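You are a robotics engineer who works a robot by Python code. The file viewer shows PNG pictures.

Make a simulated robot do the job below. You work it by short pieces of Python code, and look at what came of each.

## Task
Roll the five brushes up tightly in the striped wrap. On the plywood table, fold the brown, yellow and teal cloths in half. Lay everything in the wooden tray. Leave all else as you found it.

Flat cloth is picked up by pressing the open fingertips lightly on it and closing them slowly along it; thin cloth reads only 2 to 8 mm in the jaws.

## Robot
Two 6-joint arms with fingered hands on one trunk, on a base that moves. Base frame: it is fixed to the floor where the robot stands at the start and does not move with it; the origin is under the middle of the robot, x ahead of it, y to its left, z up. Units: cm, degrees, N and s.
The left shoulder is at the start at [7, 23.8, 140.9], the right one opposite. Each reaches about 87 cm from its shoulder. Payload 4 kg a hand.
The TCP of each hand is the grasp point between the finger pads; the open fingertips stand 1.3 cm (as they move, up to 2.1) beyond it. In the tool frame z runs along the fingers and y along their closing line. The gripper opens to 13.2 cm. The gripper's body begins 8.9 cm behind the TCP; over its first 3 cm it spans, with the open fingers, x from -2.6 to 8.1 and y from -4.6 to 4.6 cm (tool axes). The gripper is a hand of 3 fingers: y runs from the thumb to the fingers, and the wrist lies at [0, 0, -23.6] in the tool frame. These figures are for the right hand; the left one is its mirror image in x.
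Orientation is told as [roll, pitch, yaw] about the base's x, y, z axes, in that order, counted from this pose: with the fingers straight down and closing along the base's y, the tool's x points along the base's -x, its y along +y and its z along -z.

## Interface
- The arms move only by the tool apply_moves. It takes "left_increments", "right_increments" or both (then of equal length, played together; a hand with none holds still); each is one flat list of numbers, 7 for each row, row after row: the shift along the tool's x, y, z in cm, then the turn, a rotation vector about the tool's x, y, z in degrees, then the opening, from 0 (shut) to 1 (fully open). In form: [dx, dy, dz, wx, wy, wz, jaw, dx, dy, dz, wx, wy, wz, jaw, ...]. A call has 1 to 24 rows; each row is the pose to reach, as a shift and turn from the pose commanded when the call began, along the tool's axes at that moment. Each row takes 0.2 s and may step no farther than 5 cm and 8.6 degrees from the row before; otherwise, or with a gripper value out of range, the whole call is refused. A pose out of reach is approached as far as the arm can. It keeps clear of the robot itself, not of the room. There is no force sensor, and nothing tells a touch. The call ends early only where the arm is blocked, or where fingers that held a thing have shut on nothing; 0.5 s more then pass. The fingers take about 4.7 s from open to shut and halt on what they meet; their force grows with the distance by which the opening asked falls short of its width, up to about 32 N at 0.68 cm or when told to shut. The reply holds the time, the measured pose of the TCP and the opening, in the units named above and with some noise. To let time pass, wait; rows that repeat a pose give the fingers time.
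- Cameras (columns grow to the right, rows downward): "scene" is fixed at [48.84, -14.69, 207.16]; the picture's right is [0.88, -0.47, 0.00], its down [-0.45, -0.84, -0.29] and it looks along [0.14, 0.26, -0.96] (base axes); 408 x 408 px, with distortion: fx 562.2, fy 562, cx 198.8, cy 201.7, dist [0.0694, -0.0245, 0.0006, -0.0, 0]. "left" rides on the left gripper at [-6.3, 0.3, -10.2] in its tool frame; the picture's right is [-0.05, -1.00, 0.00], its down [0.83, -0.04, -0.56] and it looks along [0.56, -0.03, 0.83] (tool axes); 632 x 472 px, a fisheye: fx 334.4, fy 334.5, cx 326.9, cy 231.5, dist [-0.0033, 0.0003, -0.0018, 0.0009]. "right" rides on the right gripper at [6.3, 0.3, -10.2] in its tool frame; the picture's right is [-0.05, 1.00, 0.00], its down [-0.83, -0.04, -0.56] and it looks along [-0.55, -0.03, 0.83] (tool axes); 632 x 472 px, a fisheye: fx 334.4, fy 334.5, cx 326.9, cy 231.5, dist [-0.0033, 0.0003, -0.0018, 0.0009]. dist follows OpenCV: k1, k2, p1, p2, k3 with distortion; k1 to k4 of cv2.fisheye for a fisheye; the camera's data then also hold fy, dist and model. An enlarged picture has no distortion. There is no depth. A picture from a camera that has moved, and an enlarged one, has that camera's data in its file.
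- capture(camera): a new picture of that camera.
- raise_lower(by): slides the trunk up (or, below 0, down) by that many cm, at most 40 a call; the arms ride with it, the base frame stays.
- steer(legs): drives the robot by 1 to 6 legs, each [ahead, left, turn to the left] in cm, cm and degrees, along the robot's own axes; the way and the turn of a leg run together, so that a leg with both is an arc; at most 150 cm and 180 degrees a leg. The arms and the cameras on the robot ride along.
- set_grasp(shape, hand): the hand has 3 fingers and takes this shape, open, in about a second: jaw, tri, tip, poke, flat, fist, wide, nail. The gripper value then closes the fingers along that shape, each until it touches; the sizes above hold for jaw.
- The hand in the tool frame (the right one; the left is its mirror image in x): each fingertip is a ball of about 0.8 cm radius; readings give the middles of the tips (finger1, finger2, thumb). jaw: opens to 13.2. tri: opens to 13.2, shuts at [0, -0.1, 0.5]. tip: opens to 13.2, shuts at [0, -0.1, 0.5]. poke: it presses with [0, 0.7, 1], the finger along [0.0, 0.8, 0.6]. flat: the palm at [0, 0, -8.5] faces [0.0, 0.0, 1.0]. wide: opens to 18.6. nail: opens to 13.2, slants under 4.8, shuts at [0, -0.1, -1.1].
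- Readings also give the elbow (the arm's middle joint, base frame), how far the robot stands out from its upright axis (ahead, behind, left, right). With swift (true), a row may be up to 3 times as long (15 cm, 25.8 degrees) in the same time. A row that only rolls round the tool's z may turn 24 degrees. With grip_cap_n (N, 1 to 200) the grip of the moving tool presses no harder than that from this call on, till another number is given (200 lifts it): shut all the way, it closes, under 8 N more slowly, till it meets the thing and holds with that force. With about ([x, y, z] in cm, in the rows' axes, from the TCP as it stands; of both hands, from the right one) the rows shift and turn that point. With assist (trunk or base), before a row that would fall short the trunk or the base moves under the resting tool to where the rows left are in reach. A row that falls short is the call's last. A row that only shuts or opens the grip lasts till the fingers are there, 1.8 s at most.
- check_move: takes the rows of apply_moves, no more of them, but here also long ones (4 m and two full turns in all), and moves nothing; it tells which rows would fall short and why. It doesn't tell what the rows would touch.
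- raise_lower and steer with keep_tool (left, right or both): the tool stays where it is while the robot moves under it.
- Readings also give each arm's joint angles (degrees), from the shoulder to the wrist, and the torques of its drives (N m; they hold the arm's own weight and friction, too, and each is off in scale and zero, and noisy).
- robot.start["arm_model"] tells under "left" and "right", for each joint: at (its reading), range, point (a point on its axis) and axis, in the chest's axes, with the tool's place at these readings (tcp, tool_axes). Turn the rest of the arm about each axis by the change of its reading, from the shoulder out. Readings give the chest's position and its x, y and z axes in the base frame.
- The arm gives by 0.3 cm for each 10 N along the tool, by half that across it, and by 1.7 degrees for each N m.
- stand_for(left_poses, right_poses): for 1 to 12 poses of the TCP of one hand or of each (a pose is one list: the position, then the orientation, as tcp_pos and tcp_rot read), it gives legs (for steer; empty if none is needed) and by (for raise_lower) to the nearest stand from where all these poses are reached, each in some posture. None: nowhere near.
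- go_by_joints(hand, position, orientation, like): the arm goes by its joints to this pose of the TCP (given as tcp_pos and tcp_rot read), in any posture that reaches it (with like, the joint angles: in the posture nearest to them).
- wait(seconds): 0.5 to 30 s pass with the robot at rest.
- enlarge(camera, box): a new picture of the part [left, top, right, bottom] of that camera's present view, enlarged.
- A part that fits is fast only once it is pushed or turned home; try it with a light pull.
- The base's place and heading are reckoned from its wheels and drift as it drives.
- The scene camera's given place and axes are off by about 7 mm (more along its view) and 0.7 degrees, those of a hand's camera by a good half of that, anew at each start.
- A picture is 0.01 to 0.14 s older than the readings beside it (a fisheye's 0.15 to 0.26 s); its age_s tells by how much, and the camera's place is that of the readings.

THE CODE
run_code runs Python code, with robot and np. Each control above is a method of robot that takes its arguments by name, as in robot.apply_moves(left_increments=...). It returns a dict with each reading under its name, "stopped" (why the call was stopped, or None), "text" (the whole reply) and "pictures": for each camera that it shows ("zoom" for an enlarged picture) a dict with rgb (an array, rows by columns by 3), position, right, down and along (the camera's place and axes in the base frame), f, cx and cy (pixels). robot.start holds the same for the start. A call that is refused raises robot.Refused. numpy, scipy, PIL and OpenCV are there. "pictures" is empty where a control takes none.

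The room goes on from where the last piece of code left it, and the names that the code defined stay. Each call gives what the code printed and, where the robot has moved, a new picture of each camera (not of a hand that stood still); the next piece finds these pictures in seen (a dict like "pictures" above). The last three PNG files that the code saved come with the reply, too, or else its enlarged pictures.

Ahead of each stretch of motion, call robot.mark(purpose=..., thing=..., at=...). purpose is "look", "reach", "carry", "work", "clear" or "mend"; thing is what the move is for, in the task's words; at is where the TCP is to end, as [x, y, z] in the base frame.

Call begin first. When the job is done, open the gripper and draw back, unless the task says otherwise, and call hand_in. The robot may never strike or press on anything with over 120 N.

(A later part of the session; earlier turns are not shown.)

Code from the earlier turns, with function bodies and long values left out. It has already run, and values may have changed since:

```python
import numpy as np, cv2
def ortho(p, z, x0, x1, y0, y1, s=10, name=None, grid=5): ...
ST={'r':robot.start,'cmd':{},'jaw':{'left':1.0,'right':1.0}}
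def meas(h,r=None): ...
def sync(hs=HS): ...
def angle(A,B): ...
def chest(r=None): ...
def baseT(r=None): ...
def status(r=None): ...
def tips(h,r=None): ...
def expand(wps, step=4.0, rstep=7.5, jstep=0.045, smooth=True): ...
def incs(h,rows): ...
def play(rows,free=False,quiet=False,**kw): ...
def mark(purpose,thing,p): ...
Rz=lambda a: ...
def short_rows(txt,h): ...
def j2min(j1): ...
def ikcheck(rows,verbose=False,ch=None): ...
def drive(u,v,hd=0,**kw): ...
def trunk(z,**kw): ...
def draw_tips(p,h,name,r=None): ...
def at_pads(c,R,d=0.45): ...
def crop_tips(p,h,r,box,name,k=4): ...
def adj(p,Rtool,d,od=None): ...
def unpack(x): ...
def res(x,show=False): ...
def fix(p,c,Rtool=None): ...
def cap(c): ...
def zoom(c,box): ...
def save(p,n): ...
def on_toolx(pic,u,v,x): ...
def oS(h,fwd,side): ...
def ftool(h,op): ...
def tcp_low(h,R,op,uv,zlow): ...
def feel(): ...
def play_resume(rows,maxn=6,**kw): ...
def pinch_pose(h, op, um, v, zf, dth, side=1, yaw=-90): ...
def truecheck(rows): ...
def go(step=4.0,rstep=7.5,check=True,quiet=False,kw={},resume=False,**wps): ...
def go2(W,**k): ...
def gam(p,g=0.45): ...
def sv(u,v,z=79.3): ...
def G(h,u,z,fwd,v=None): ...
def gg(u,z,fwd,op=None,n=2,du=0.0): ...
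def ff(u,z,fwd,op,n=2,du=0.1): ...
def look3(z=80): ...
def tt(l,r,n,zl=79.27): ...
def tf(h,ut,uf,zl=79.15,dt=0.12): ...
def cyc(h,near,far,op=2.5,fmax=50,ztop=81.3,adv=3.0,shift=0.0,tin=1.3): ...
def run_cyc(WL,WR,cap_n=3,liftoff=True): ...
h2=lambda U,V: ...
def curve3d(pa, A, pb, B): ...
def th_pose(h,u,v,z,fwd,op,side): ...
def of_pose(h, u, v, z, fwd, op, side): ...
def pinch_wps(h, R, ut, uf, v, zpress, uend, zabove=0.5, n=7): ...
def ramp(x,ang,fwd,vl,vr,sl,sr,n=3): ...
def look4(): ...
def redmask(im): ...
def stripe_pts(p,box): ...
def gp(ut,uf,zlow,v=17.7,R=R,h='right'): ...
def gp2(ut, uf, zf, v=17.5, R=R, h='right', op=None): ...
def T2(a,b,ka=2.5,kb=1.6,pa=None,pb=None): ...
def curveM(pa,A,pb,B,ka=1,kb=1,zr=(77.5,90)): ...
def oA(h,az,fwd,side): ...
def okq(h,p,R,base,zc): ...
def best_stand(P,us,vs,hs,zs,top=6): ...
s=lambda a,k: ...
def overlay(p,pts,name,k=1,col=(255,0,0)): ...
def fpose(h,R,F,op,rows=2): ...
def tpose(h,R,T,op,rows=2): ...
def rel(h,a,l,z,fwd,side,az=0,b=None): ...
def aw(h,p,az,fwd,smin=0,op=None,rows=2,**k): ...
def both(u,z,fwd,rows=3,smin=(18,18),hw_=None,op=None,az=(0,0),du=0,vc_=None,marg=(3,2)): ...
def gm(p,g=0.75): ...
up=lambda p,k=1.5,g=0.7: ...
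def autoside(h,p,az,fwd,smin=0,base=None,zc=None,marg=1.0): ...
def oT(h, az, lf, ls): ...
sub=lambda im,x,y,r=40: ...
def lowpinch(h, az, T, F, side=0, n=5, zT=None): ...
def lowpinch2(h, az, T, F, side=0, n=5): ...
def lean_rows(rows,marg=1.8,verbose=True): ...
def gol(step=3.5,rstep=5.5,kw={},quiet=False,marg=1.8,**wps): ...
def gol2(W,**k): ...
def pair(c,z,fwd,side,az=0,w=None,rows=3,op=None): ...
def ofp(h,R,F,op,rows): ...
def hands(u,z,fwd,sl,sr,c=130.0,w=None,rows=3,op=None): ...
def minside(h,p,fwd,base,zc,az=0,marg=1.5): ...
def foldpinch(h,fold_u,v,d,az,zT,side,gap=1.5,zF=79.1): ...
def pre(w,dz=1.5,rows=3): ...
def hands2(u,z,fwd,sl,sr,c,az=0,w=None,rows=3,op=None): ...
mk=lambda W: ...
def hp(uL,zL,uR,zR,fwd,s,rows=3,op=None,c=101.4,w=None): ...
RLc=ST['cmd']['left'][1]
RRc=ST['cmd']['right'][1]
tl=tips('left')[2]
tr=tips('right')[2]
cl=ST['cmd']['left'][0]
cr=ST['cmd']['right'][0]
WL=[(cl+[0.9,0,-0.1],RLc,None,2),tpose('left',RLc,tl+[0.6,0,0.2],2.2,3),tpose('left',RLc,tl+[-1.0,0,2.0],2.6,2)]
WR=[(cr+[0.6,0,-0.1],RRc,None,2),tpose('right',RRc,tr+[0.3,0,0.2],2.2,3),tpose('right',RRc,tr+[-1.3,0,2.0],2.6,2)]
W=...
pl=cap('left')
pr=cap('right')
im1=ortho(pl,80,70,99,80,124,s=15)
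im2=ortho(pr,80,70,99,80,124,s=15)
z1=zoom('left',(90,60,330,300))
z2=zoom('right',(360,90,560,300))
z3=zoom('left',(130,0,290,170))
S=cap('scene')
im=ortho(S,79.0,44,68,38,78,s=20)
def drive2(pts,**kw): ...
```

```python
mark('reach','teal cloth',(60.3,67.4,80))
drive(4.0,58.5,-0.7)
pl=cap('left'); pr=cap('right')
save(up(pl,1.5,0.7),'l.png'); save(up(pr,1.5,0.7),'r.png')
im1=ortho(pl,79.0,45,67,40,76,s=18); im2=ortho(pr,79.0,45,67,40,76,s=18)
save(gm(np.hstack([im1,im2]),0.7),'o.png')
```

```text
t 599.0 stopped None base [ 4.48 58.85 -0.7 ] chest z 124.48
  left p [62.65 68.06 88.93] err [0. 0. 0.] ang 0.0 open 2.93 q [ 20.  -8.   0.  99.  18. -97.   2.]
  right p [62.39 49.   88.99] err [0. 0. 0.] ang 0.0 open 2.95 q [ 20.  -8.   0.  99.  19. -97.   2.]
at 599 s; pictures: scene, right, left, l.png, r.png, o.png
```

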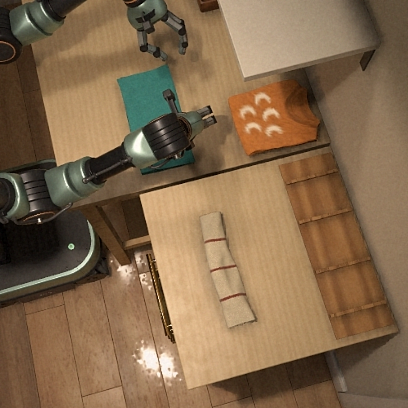

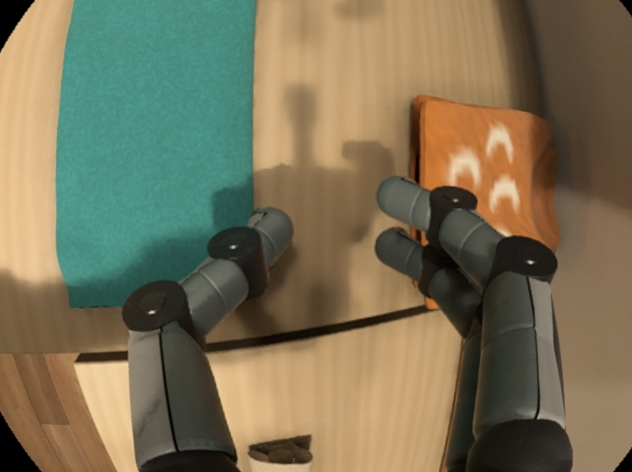

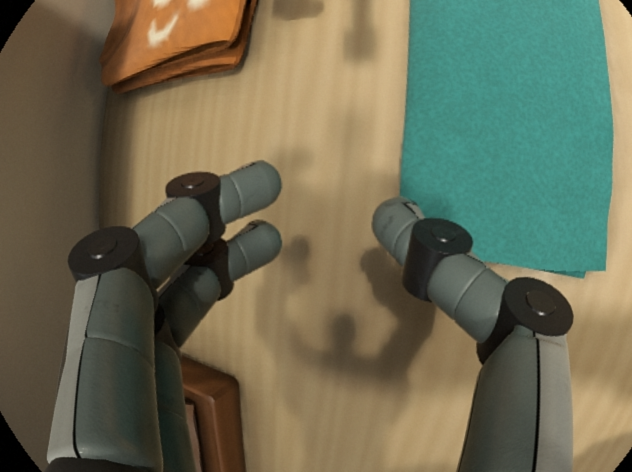

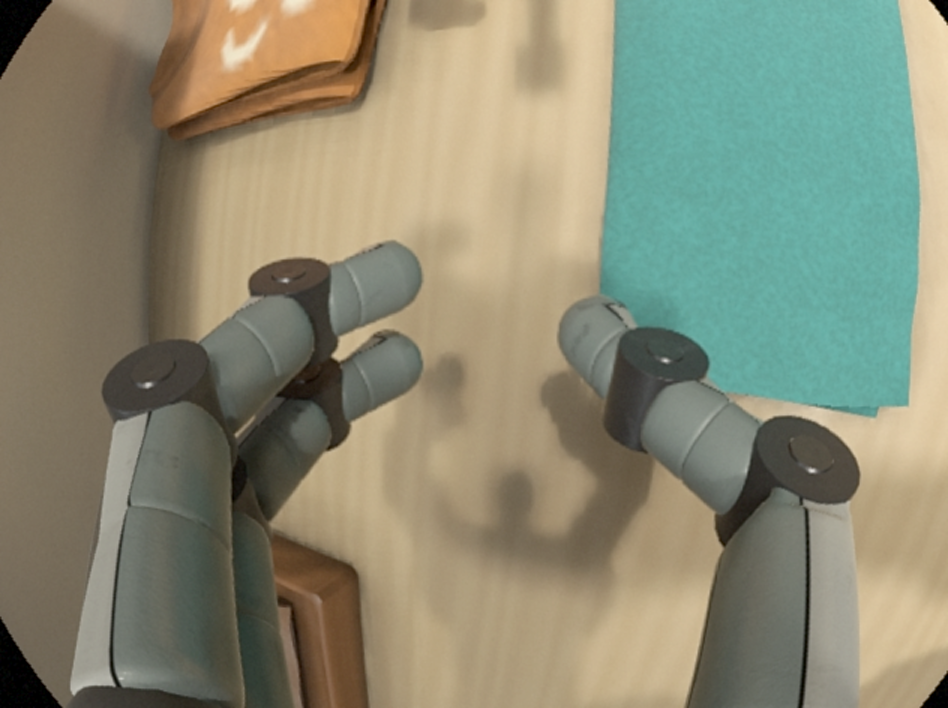

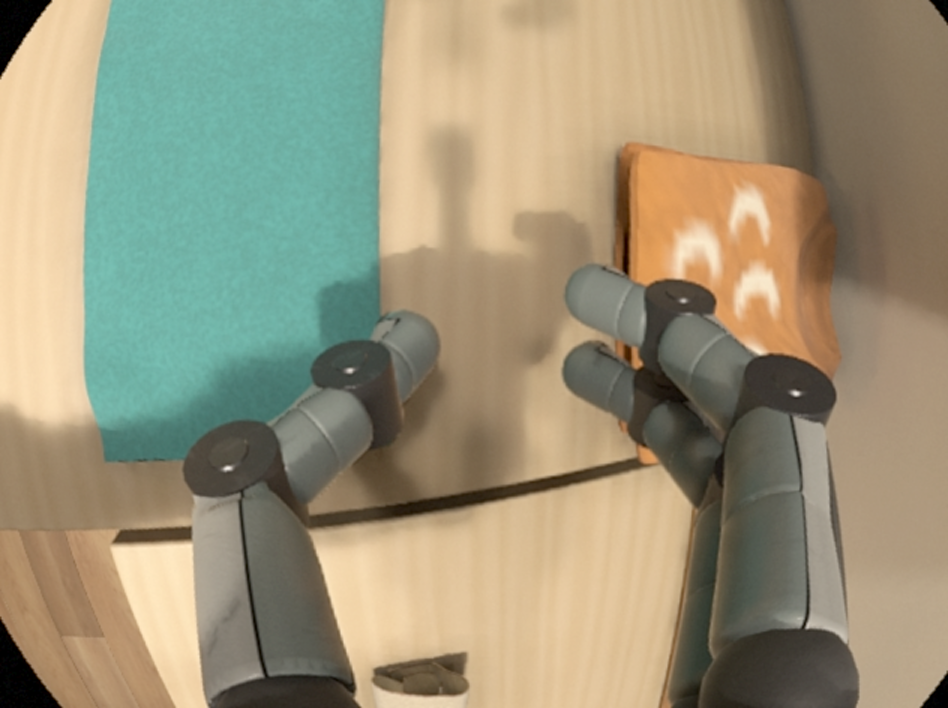

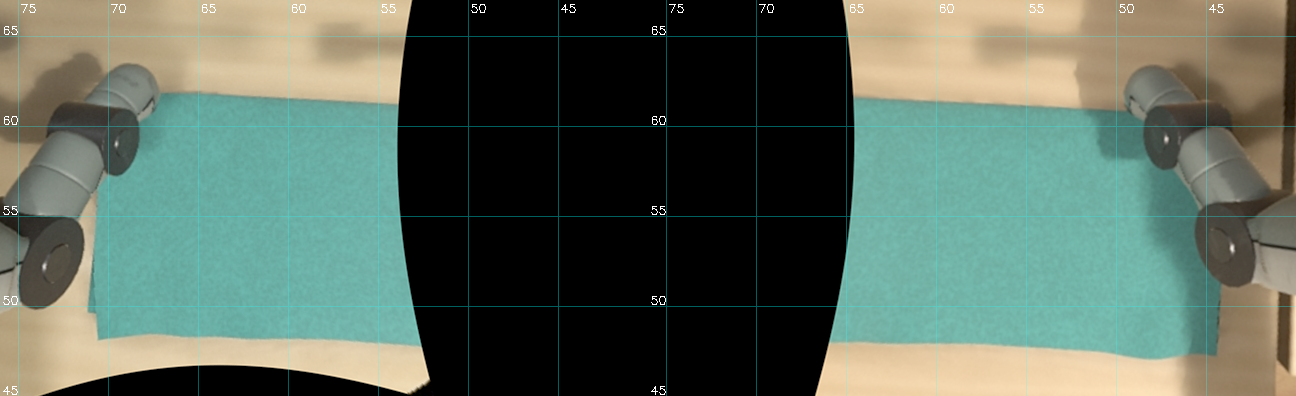

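```python
b=tuple(baseT()); zc=ST['r']['chest position'][2]
SD={}
for h,fu,v,d in (('left',61.85,67.1,3.4),('right',60.8,48.1,3.3)):
    for sd in range(0,30,1):
        T,F,W=foldpinch(h,fu,v,d,-3,79.5,sd,gap=1.3,zF=79.04)
        ms=[okq(h,w[0],w[1],b,zc)[0] for w in W]
        if min(ms)>1.0: break
    SD[h]=(sd,W); print(h,sd,np.round(ms,1))
WL=SD['left'][1]; WR=SD['right'][1]
assert max(SD['left'][0],SD['right'][0])<=21
gol(left=[pre(WL[0],2.2,4),WL[0]],right=[pre(WR[0],2.2,4),WR[0]],kw=dict(grip_cap_n=9),marg=0.9)
print(tips('left').round(2)); print(tips('right').round(2))
pl=cap('left'); pr=cap('right')
save(up(pl,1.5,0.7),'l.png'); save(up(pr,1.5,0.7),'r.png')
```

```text
left 17 [2.6 2.3 2.1 1.8 1.5 1.2]
right 18 [2.6 2.4 2.1 1.8 1.5 1.3]
t 601.2 stopped None base [ 4.47 58.82 -0.7 ] chest z 124.49
  left p [60.79 67.15 79.99] err [-0.07 -0.12  0.11] ang 0.1 open 2.95 q [  29.  -11.    0.   74.    8. -102.    4.]
  right p [59.78 47.96 80.  ] err [-0.07 -0.08  0.11] ang 0.3 open 2.81 q [  26.   -8.    0.   79.   11. -102.    8.]
[[63.02 65.69 79.88]
 [63.19 68.01 79.01]
 [58.37 67.23 79.57]]
[[62.16 49.17 79.94]
 [62.01 46.78 79.16]
 [57.39 48.22 79.57]]
at 601 s; pictures: scene, right, left, l.png, r.png
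```

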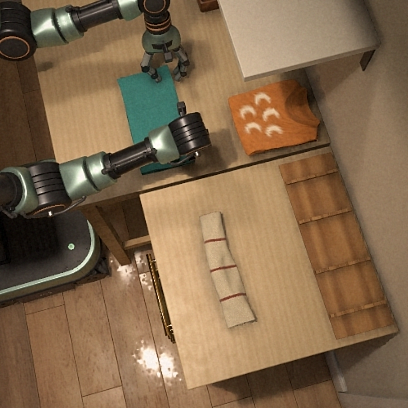

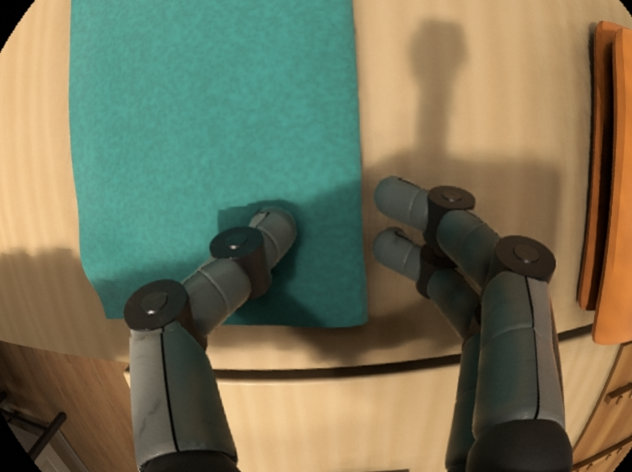

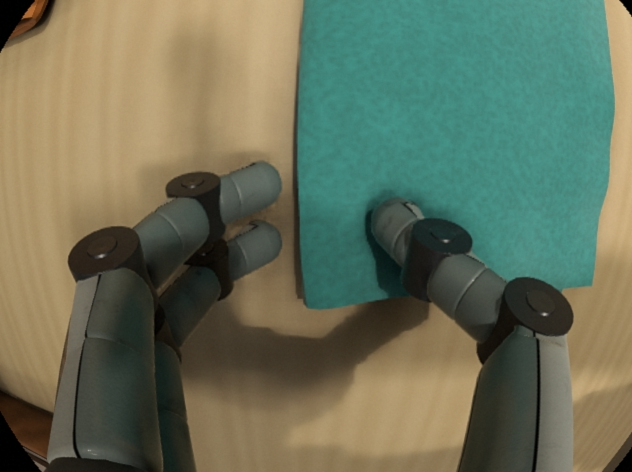

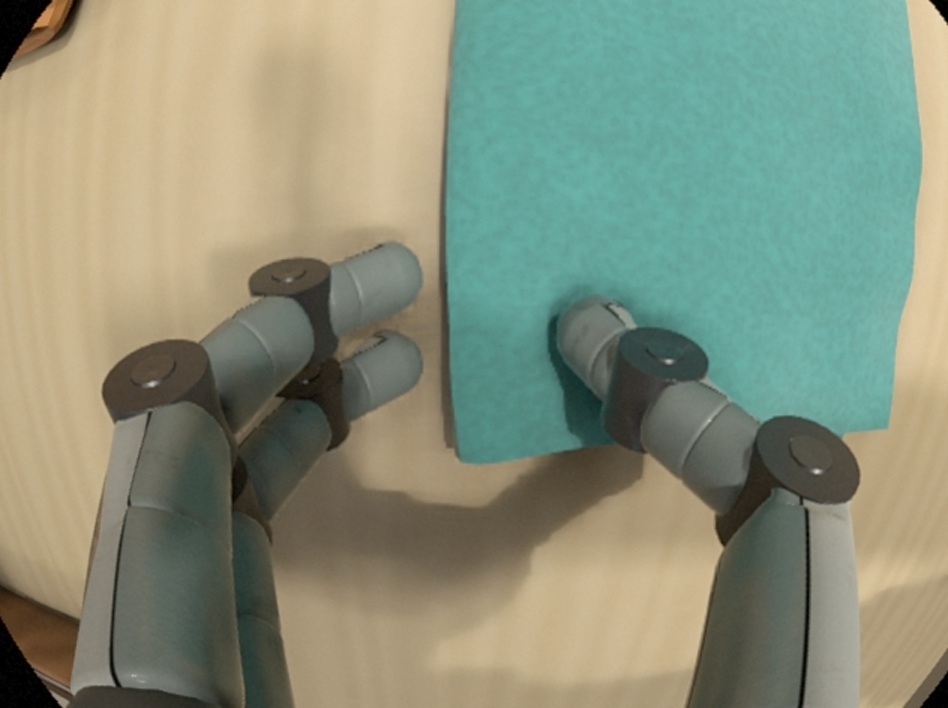

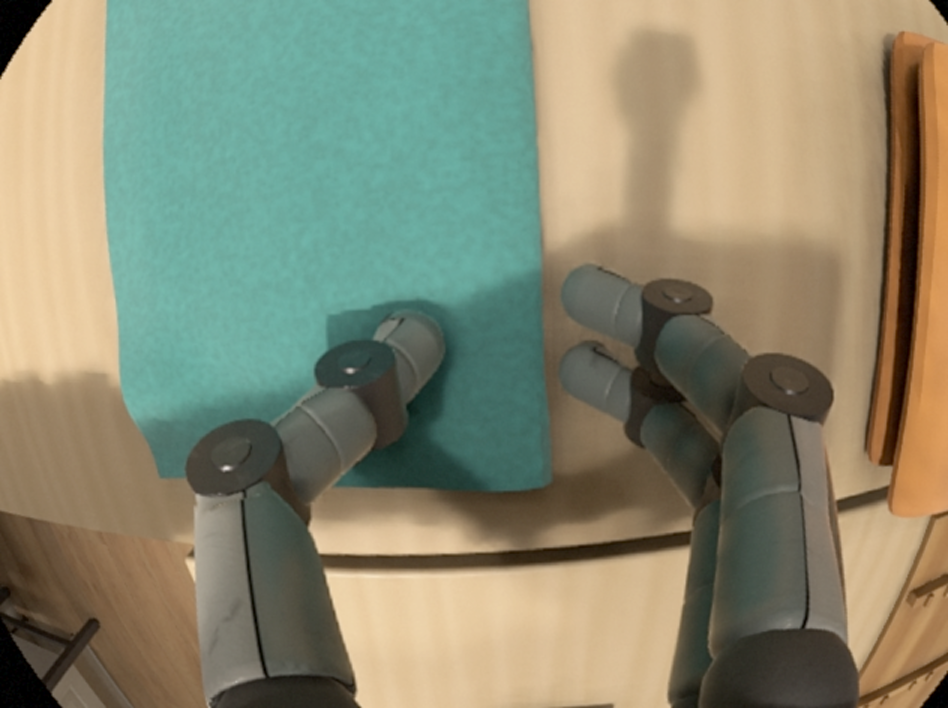

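```python
dzs=[0,0,-0.02,-0.05,-0.08,-0.1]
mk=lambda W:[(w[0]+[0,0,d],w[1],w[2],2) for i,(w,d) in enumerate(zip(W,dzs)) if i>0]
go(left=mk(WL),right=mk(WR),kw=dict(grip_cap_n=9))
print(tips('left').round(2)); print(tips('right').round(2))
pl=cap('left'); pr=cap('right')
save(up(pl,1.5,0.7),'l.png'); save(up(pr,1.5,0.7),'r.png')
```

```text
t 603.7 stopped None base [ 4.48 58.82 -0.7 ] chest z 124.49
  left p [59.47 67.12 79.94] err [-0.   -0.21  0.17] ang 0.2 open 1.06 q [  26.  -11.    0.   78.    7. -104.    5.]
  right p [58.47 47.99 79.85] err [-0.03 -0.12  0.08] ang 0.2 open 0.96 q [  23.   -9.    0.   83.   10. -104.    8.]
[[60.22 65.78 79.98]
 [60.49 68.01 79.19]
 [58.39 67.11 79.73]]
[[59.54 49.24 79.82]
 [59.53 46.85 79.15]
 [57.62 48.   79.63]]
at 604 s; pictures: scene, right, left, l.png, r.png
```

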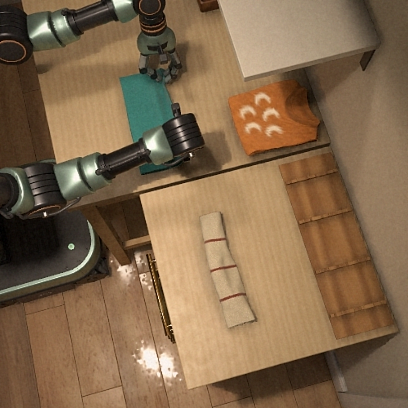

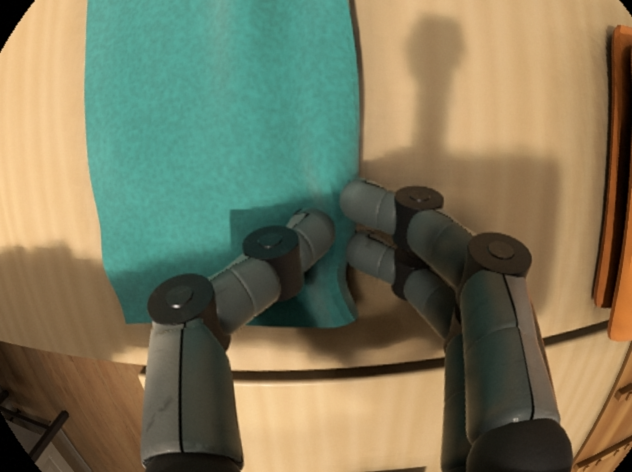

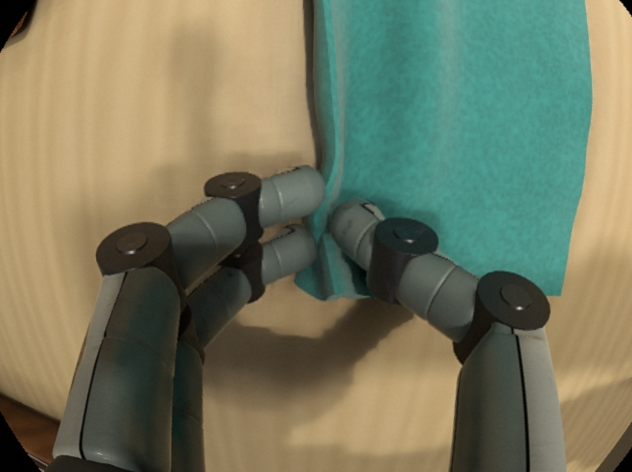

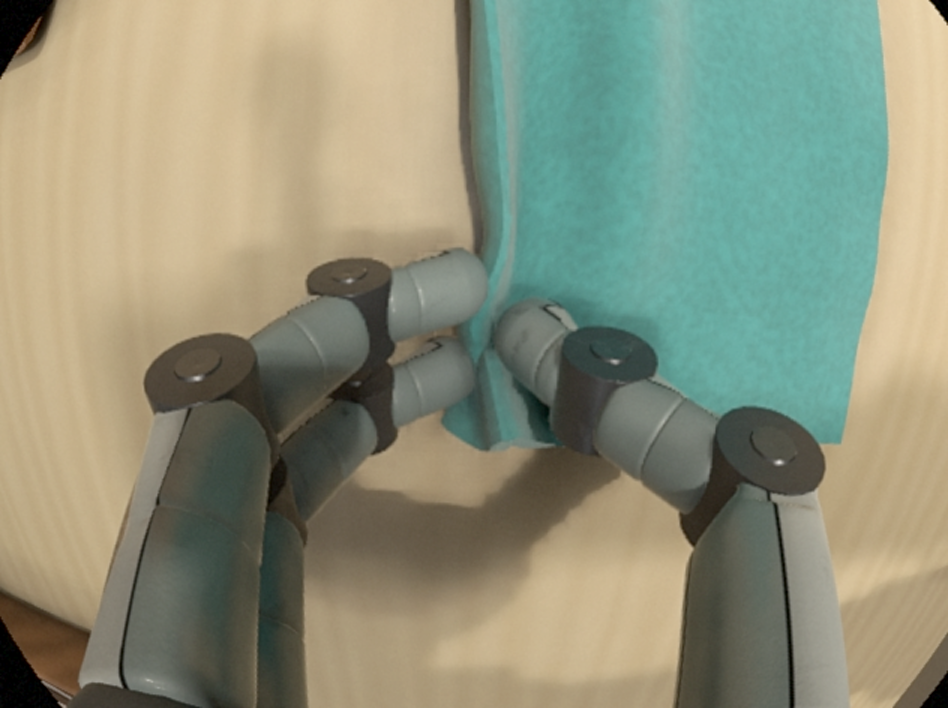

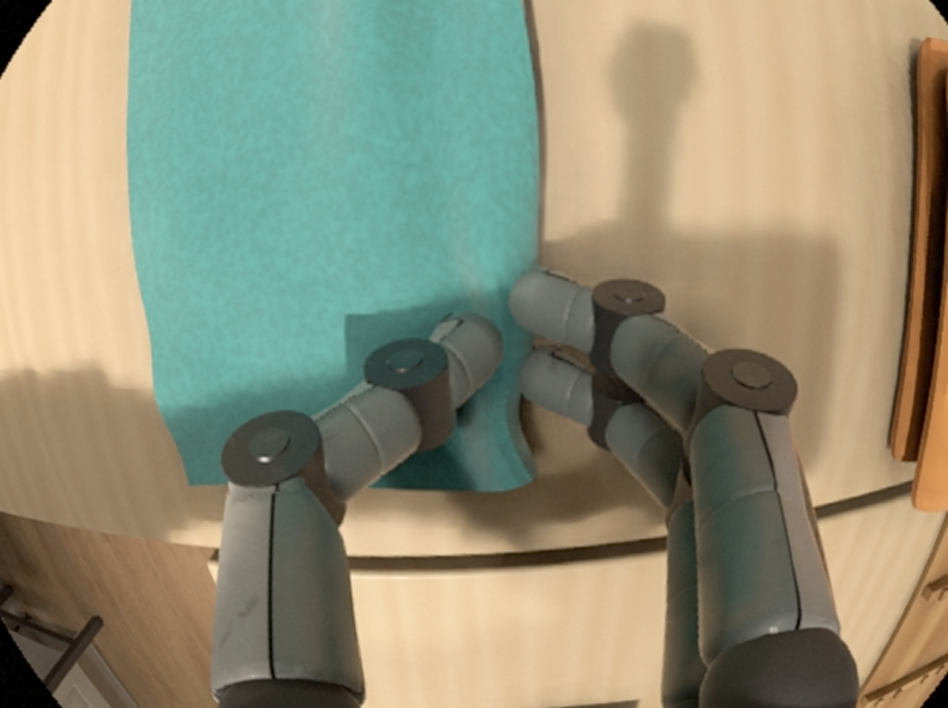

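```python
hw=9.6
mark('carry','teal cloth',(89,110.9,83.3))
W=[hands2(59.0,83.0,5,23,24,57.6,-3,rows=5)]
gol2(W)
pl=cap('left'); pr=cap('right')
save(up(pl,1.5,0.7),'l.png'); save(up(pr,1.5,0.7),'r.png')
```

```text
left extra lean [1. 2. 2. 1. 0.]
right extra lean [1. 0. 0. 0. 0.]
t 605.3 stopped None base [ 4.47 58.82 -0.7 ] chest z 124.48
  left p [59.52 67.07 83.01] err [ 0.02 -0.11  0.01] ang 0.1 open 0.65 q [  24.   -9.    0.   86.   15. -104.    4.]
  right p [58.47 47.91 83.01] err [-0.03 -0.1   0.01] ang 0.1 open 0.77 q [  21.   -6.    0.   91.   19. -104.    9.]
at 605 s; pictures: scene, right, left, l.png, r.png
```

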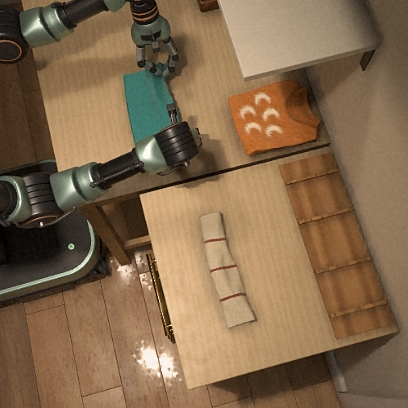

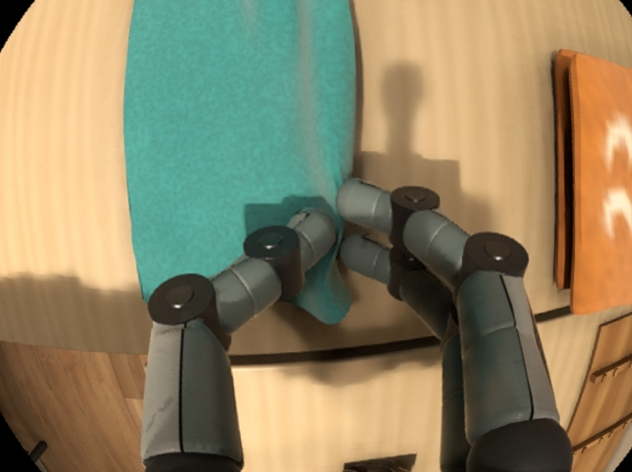

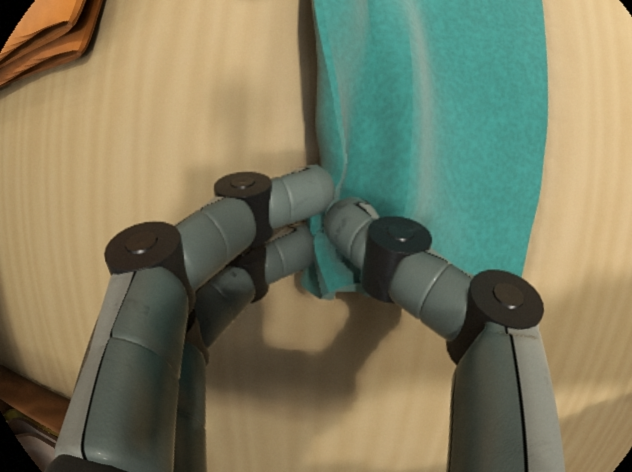

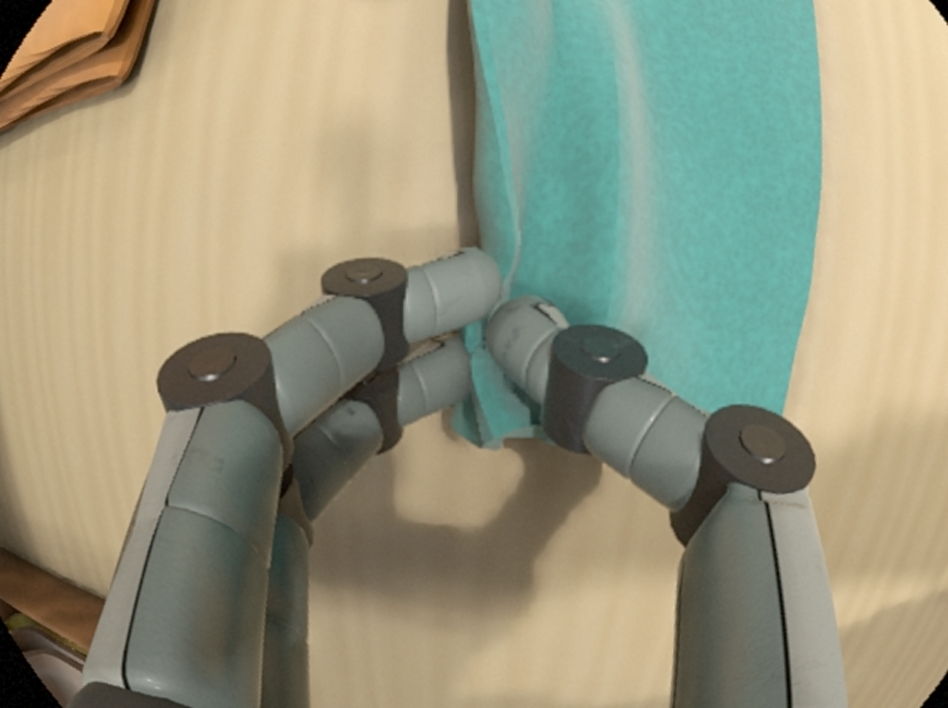

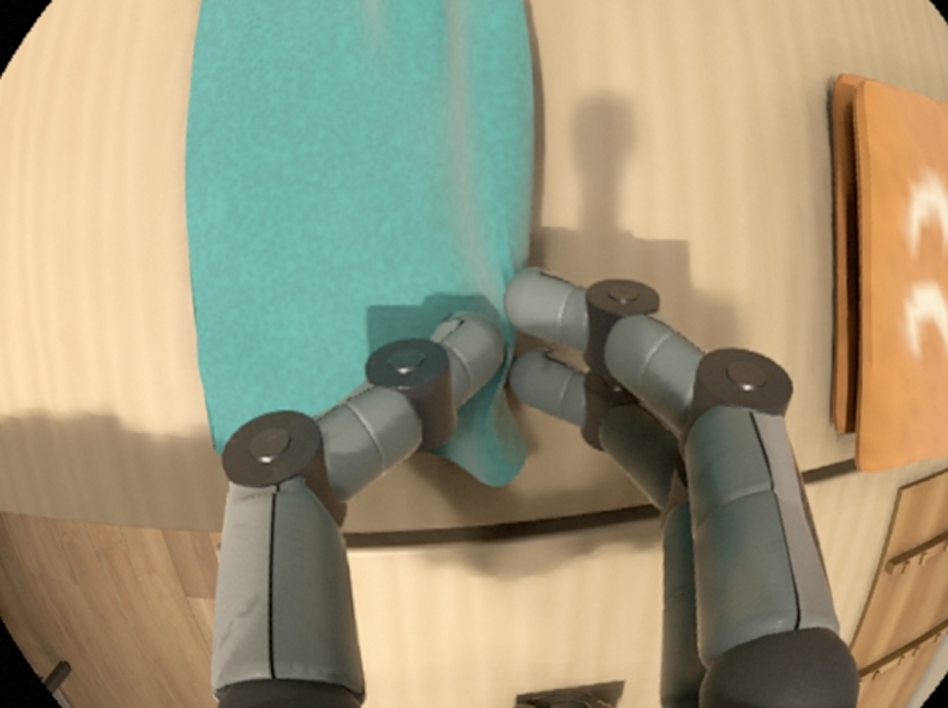

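```python
hw=9.5
W=[hands2(59.0,87.3,13,25,25,57.6,-2.7,rows=3),hands2(59.8,92,21,26,27,57.7,-2.2,rows=3),hands2(61.5,96,28,27,28,57.9,-1.5,rows=3)]
gol2(W)
pl=cap('left'); pr=cap('right')
save(up(pl,1.5,0.7),'l.png'); save(up(pr,1.5,0.7),'r.png')
```

```text
left extra lean [1. 2. 2. 2. 2. 2. 2. 2. 2.]
t 607.8 stopped None base [ 4.47 58.82 -0.7 ] chest z 124.48
  left p [61.76 67.23 96.04] err [ 0.01 -0.16  0.04] ang 0.4 open 0.24 q [  22.   -8.    0.  110.   22. -102.    4.]
  right p [61.19 48.21 96.04] err [-0.06 -0.19  0.04] ang 0.1 open 0.12 q [  21.   -6.    0.  111.   22. -103.    5.]
at 608 s; pictures: scene, right, left, l.png, r.png
```

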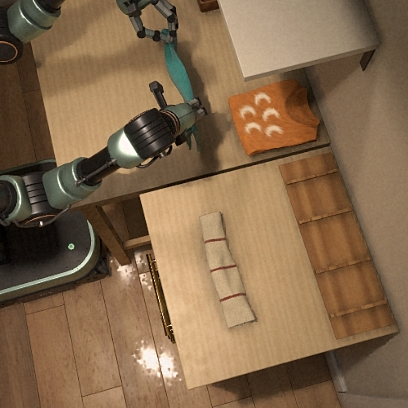

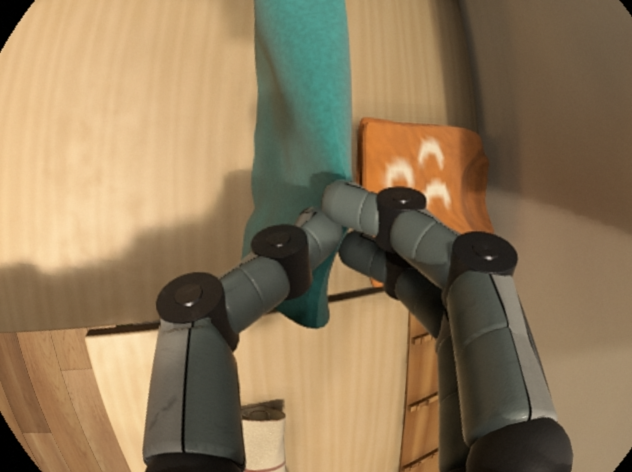

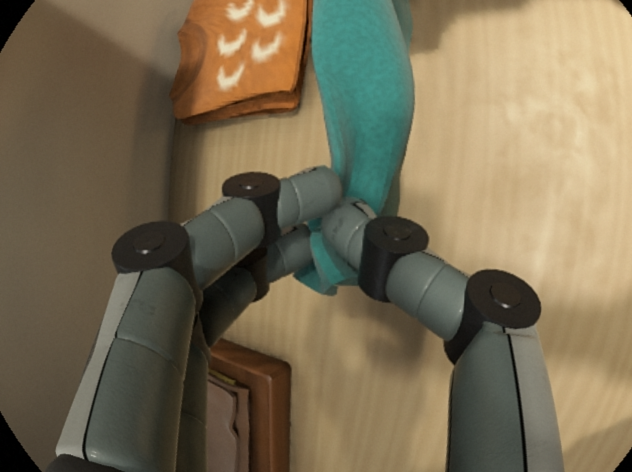

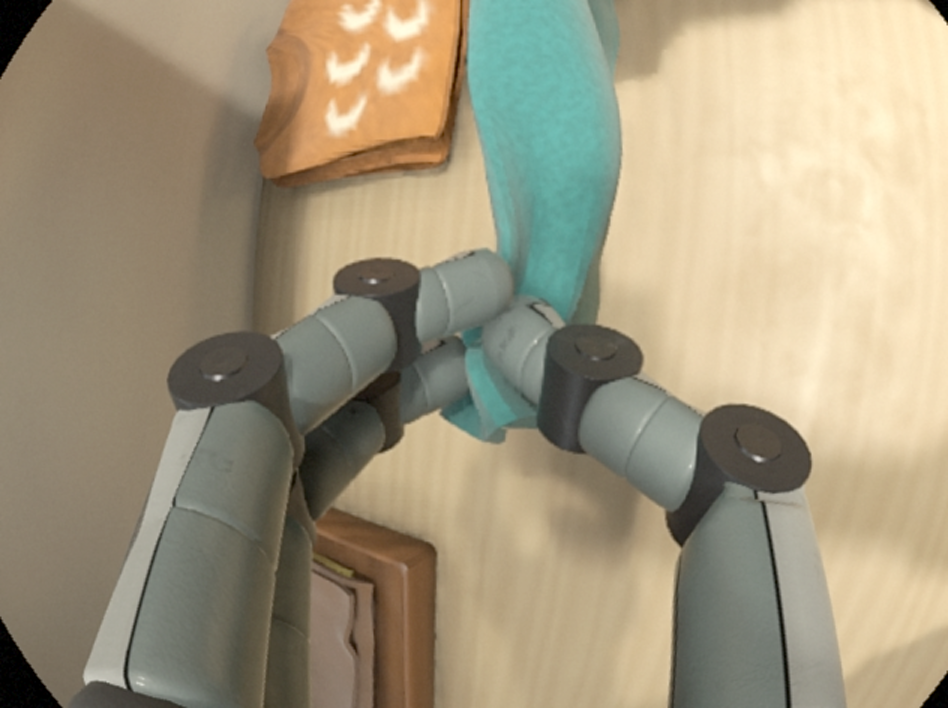

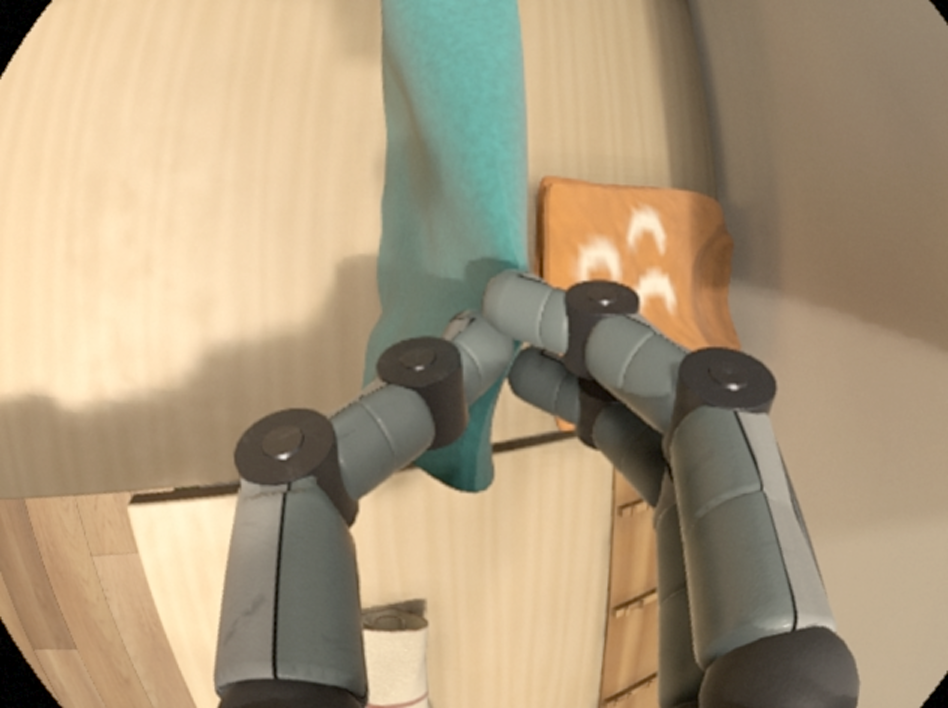

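```python
z1=zoom('left',(280,170,380,300)); z2=zoom('right',(280,180,380,335))
save(up(z1,1.3,0.55),'z1.png'); save(up(z2,1.3,0.55),'z2.png')
z3=zoom('scene',(130,10,230,160)); save(up(z3,2.0,0.7),'z3.png')
print(ST['r']['left_fingertips'],ST['r']['right_fingertips'])
```

```text
[[-1.21, 0.29, 0.26], [1.19, 0.95, 0.51], [0.04, -0.72, 0.24]] [[1.22, 0.29, 0.34], [-1.2, 0.97, 0.42], [0.02, -0.61, 0.17]]
at 609 s; pictures: z1.png, z2.png, z3.png
```

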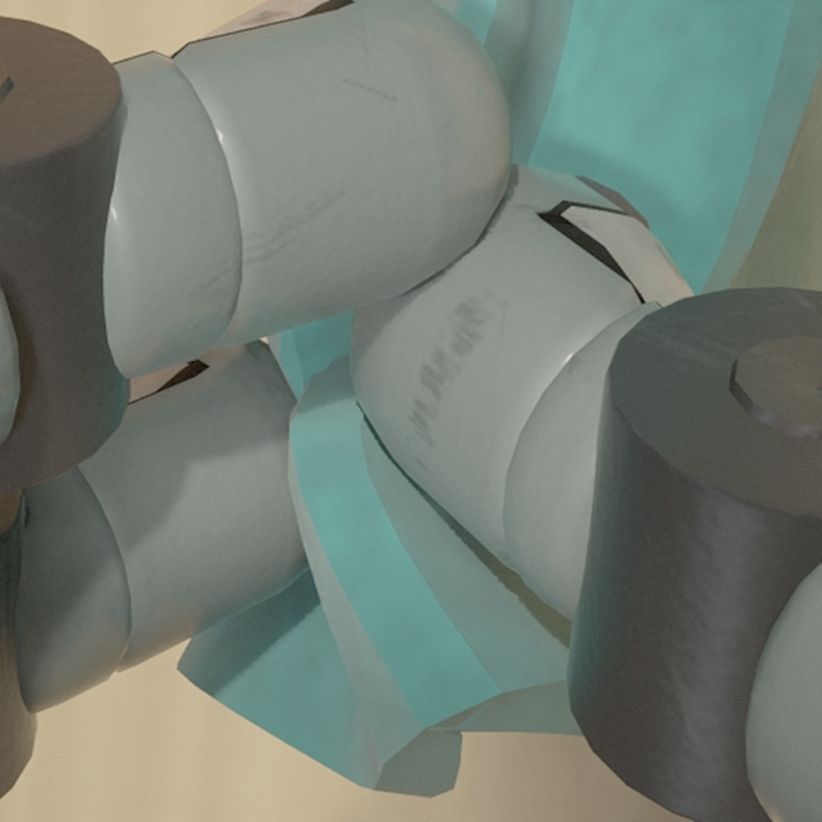

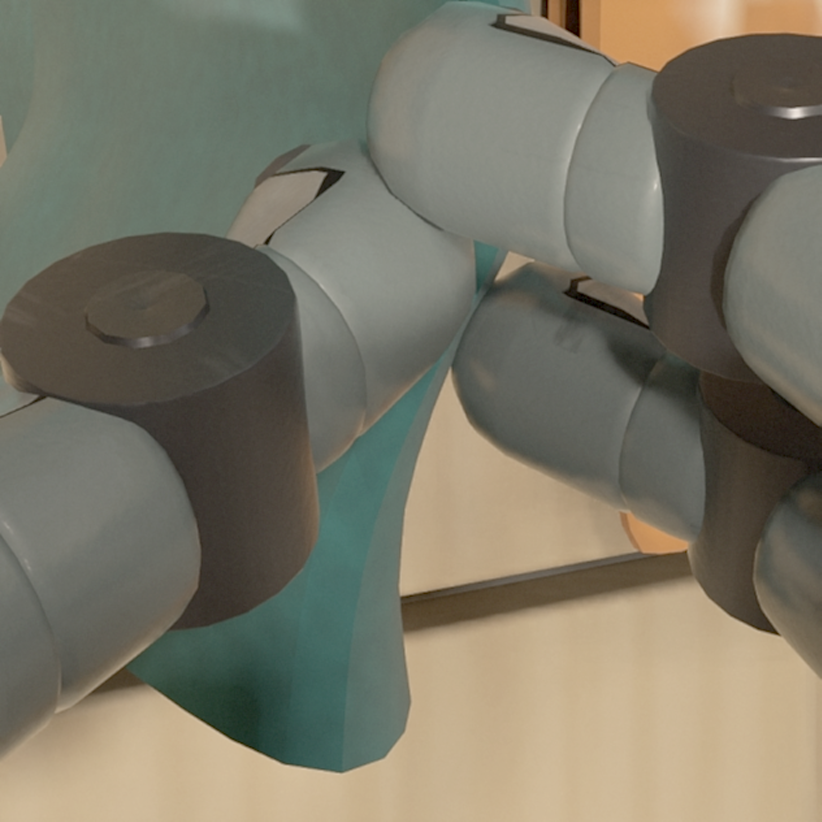

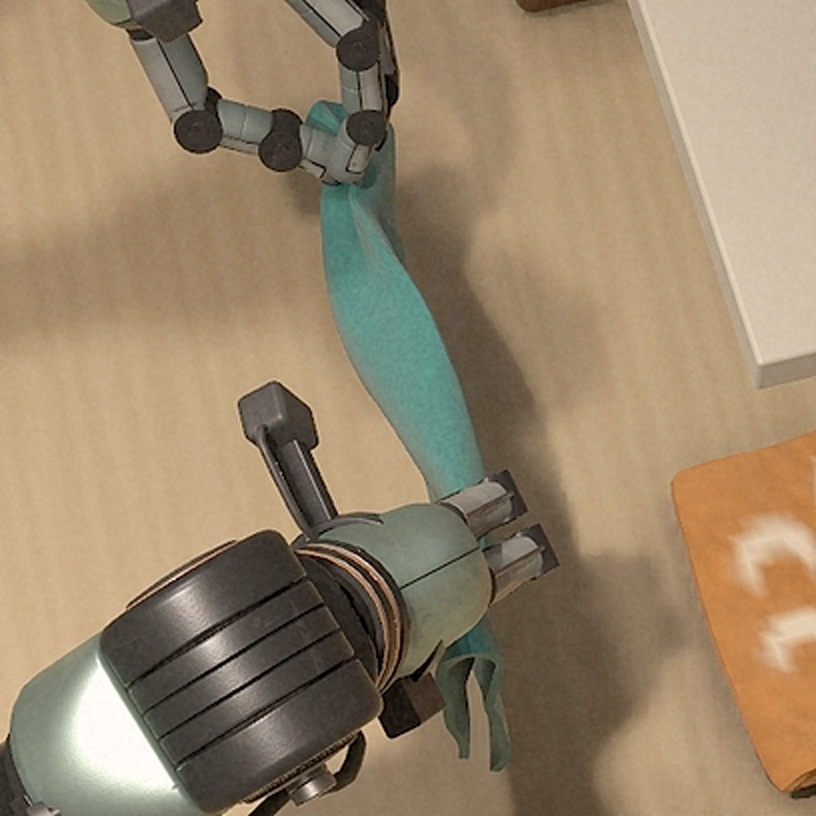

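```python
drive(12.5,102.9,-1.2)
pl=cap('left'); pr=cap('right')
save(up(pl,1.5,0.6),'l.png'); save(up(pr,1.5,0.6),'r.png')
im1=ortho(pl,82,68,99,80,124,s=15); im2=ortho(pr,82,68,99,80,124,s=15)
save(gm(np.hstack([im1,im2]),0.6),'o.png')
```

```text
t 612.1 stopped None base [ 12.48 103.35  -1.2 ] chest z 124.48
  left p [ 69.72 110.7   96.04] err [0. 0. 0.] ang 0.0 open 0.12 q [  22.   -8.    0.  110.   22. -102.    4.]
  right p [68.94 91.71 95.99] err [0. 0. 0.] ang 0.0 open 0.12 q [  21.   -6.    0.  111.   22. -103.    5.]
at 612 s; pictures: scene, right, left, l.png, r.png, o.png
```

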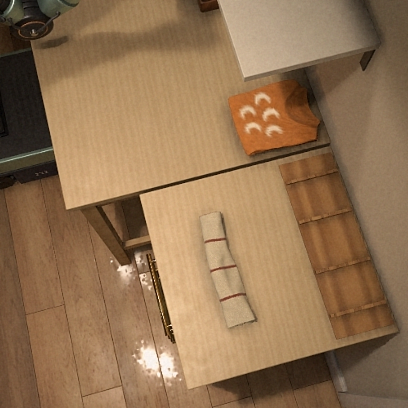

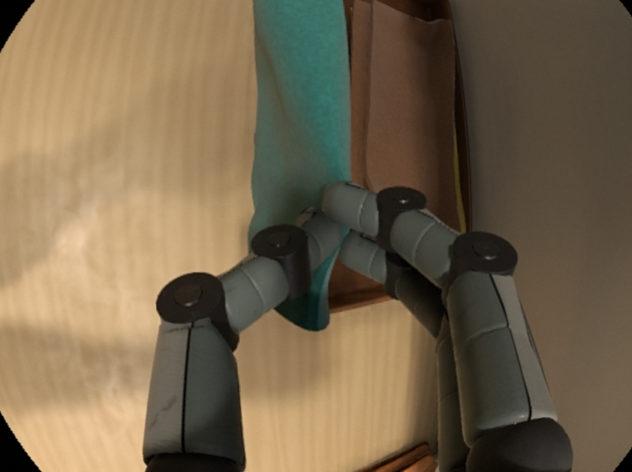

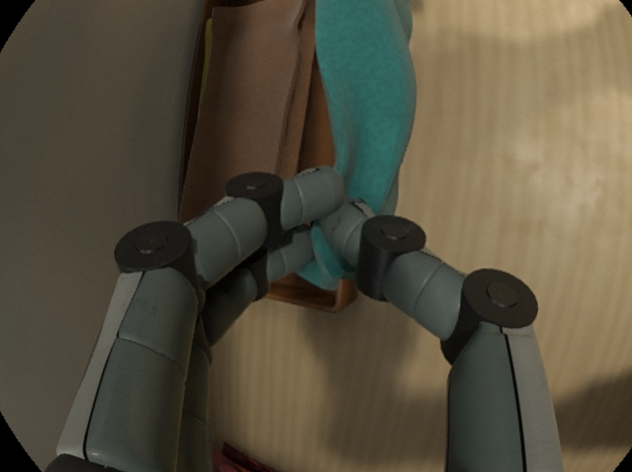

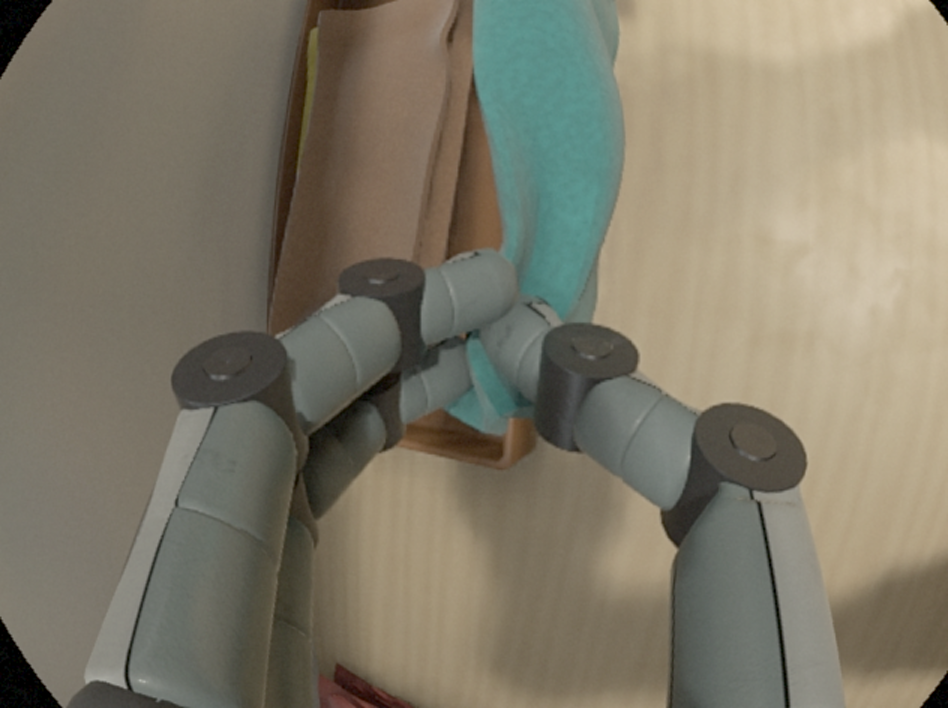

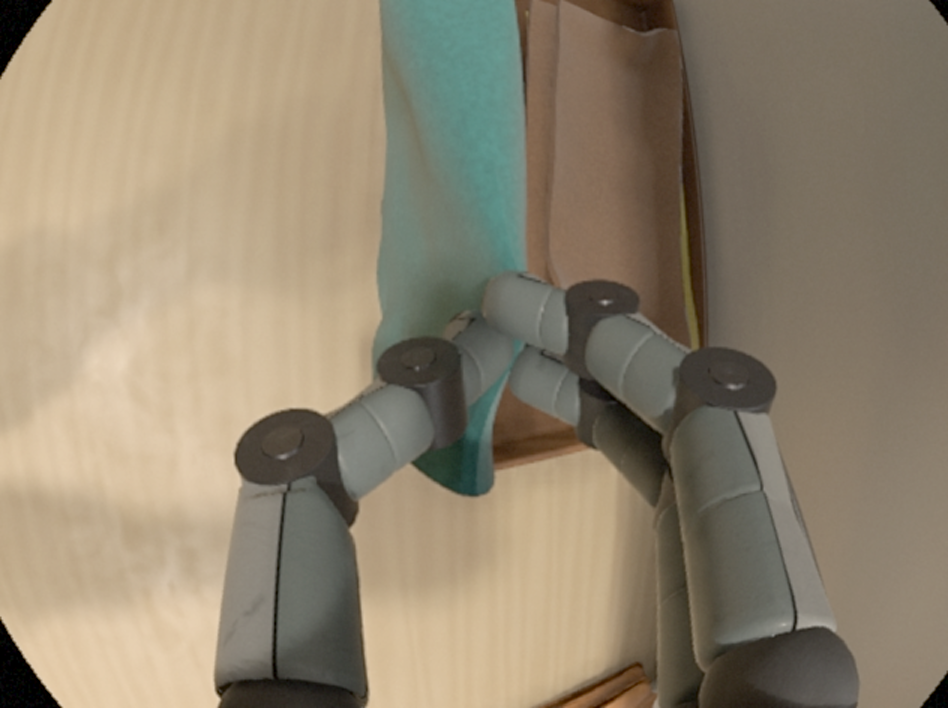

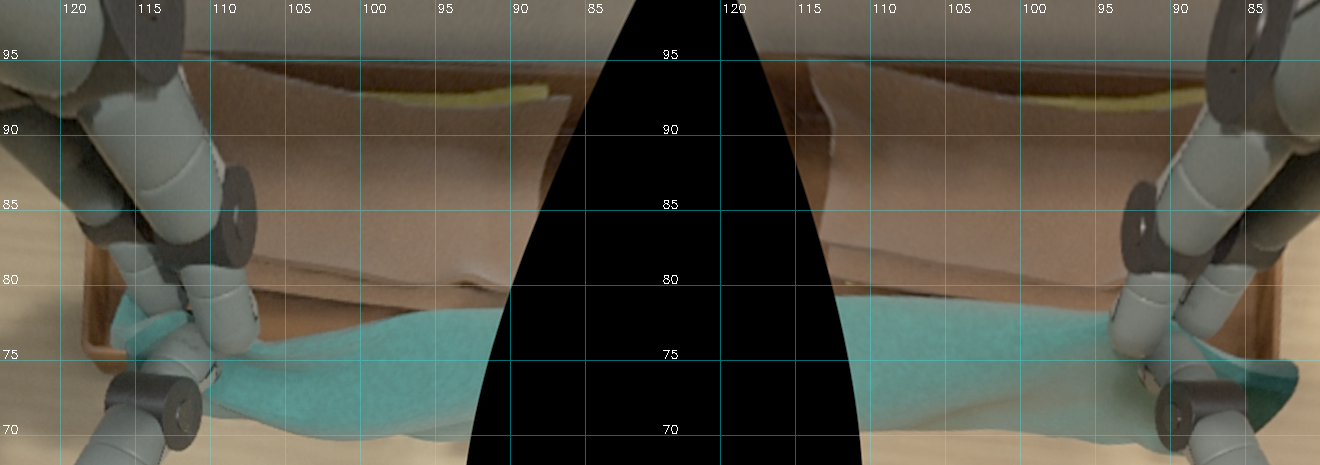

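```python
c=100.7; hw=9.4
W=[hands2(76,96,37,26,27,c,-2.4,rows=4),hands2(79.8,94.0,42,24,25,c,-2.4,rows=4)]
gol2(W)
pl=cap('left'); pr=cap('right')
save(up(pl,1.5,0.6),'l.png'); save(up(pr,1.5,0.6),'r.png')
im1=ortho(pl,81,68,97,80,124,s=15); im2=ortho(pr,81,68,97,80,124,s=15)
save(gm(np.hstack([im1,im2]),0.6),'o.png')
```

```text
left extra lean [2. 2. 2. 2. 1. 1. 1. 1.]
t 615.4 stopped None base [ 12.49 103.38  -1.2 ] chest z 124.48
  left p [ 80.28 110.19  94.  ] err [0.09 0.1  0.  ] ang 0.1 open 0.07 q [ 27.  -9.   0.  92.  17. -78.  -6.]
  right p [79.49 91.47 93.96] err [ 0.08  0.17 -0.04] ang 0.3 open 0.12 q [ 26.  -7.   0.  94.  18. -78.  -5.]
at 615 s; pictures: scene, right, left, l.png, r.png, o.png
```

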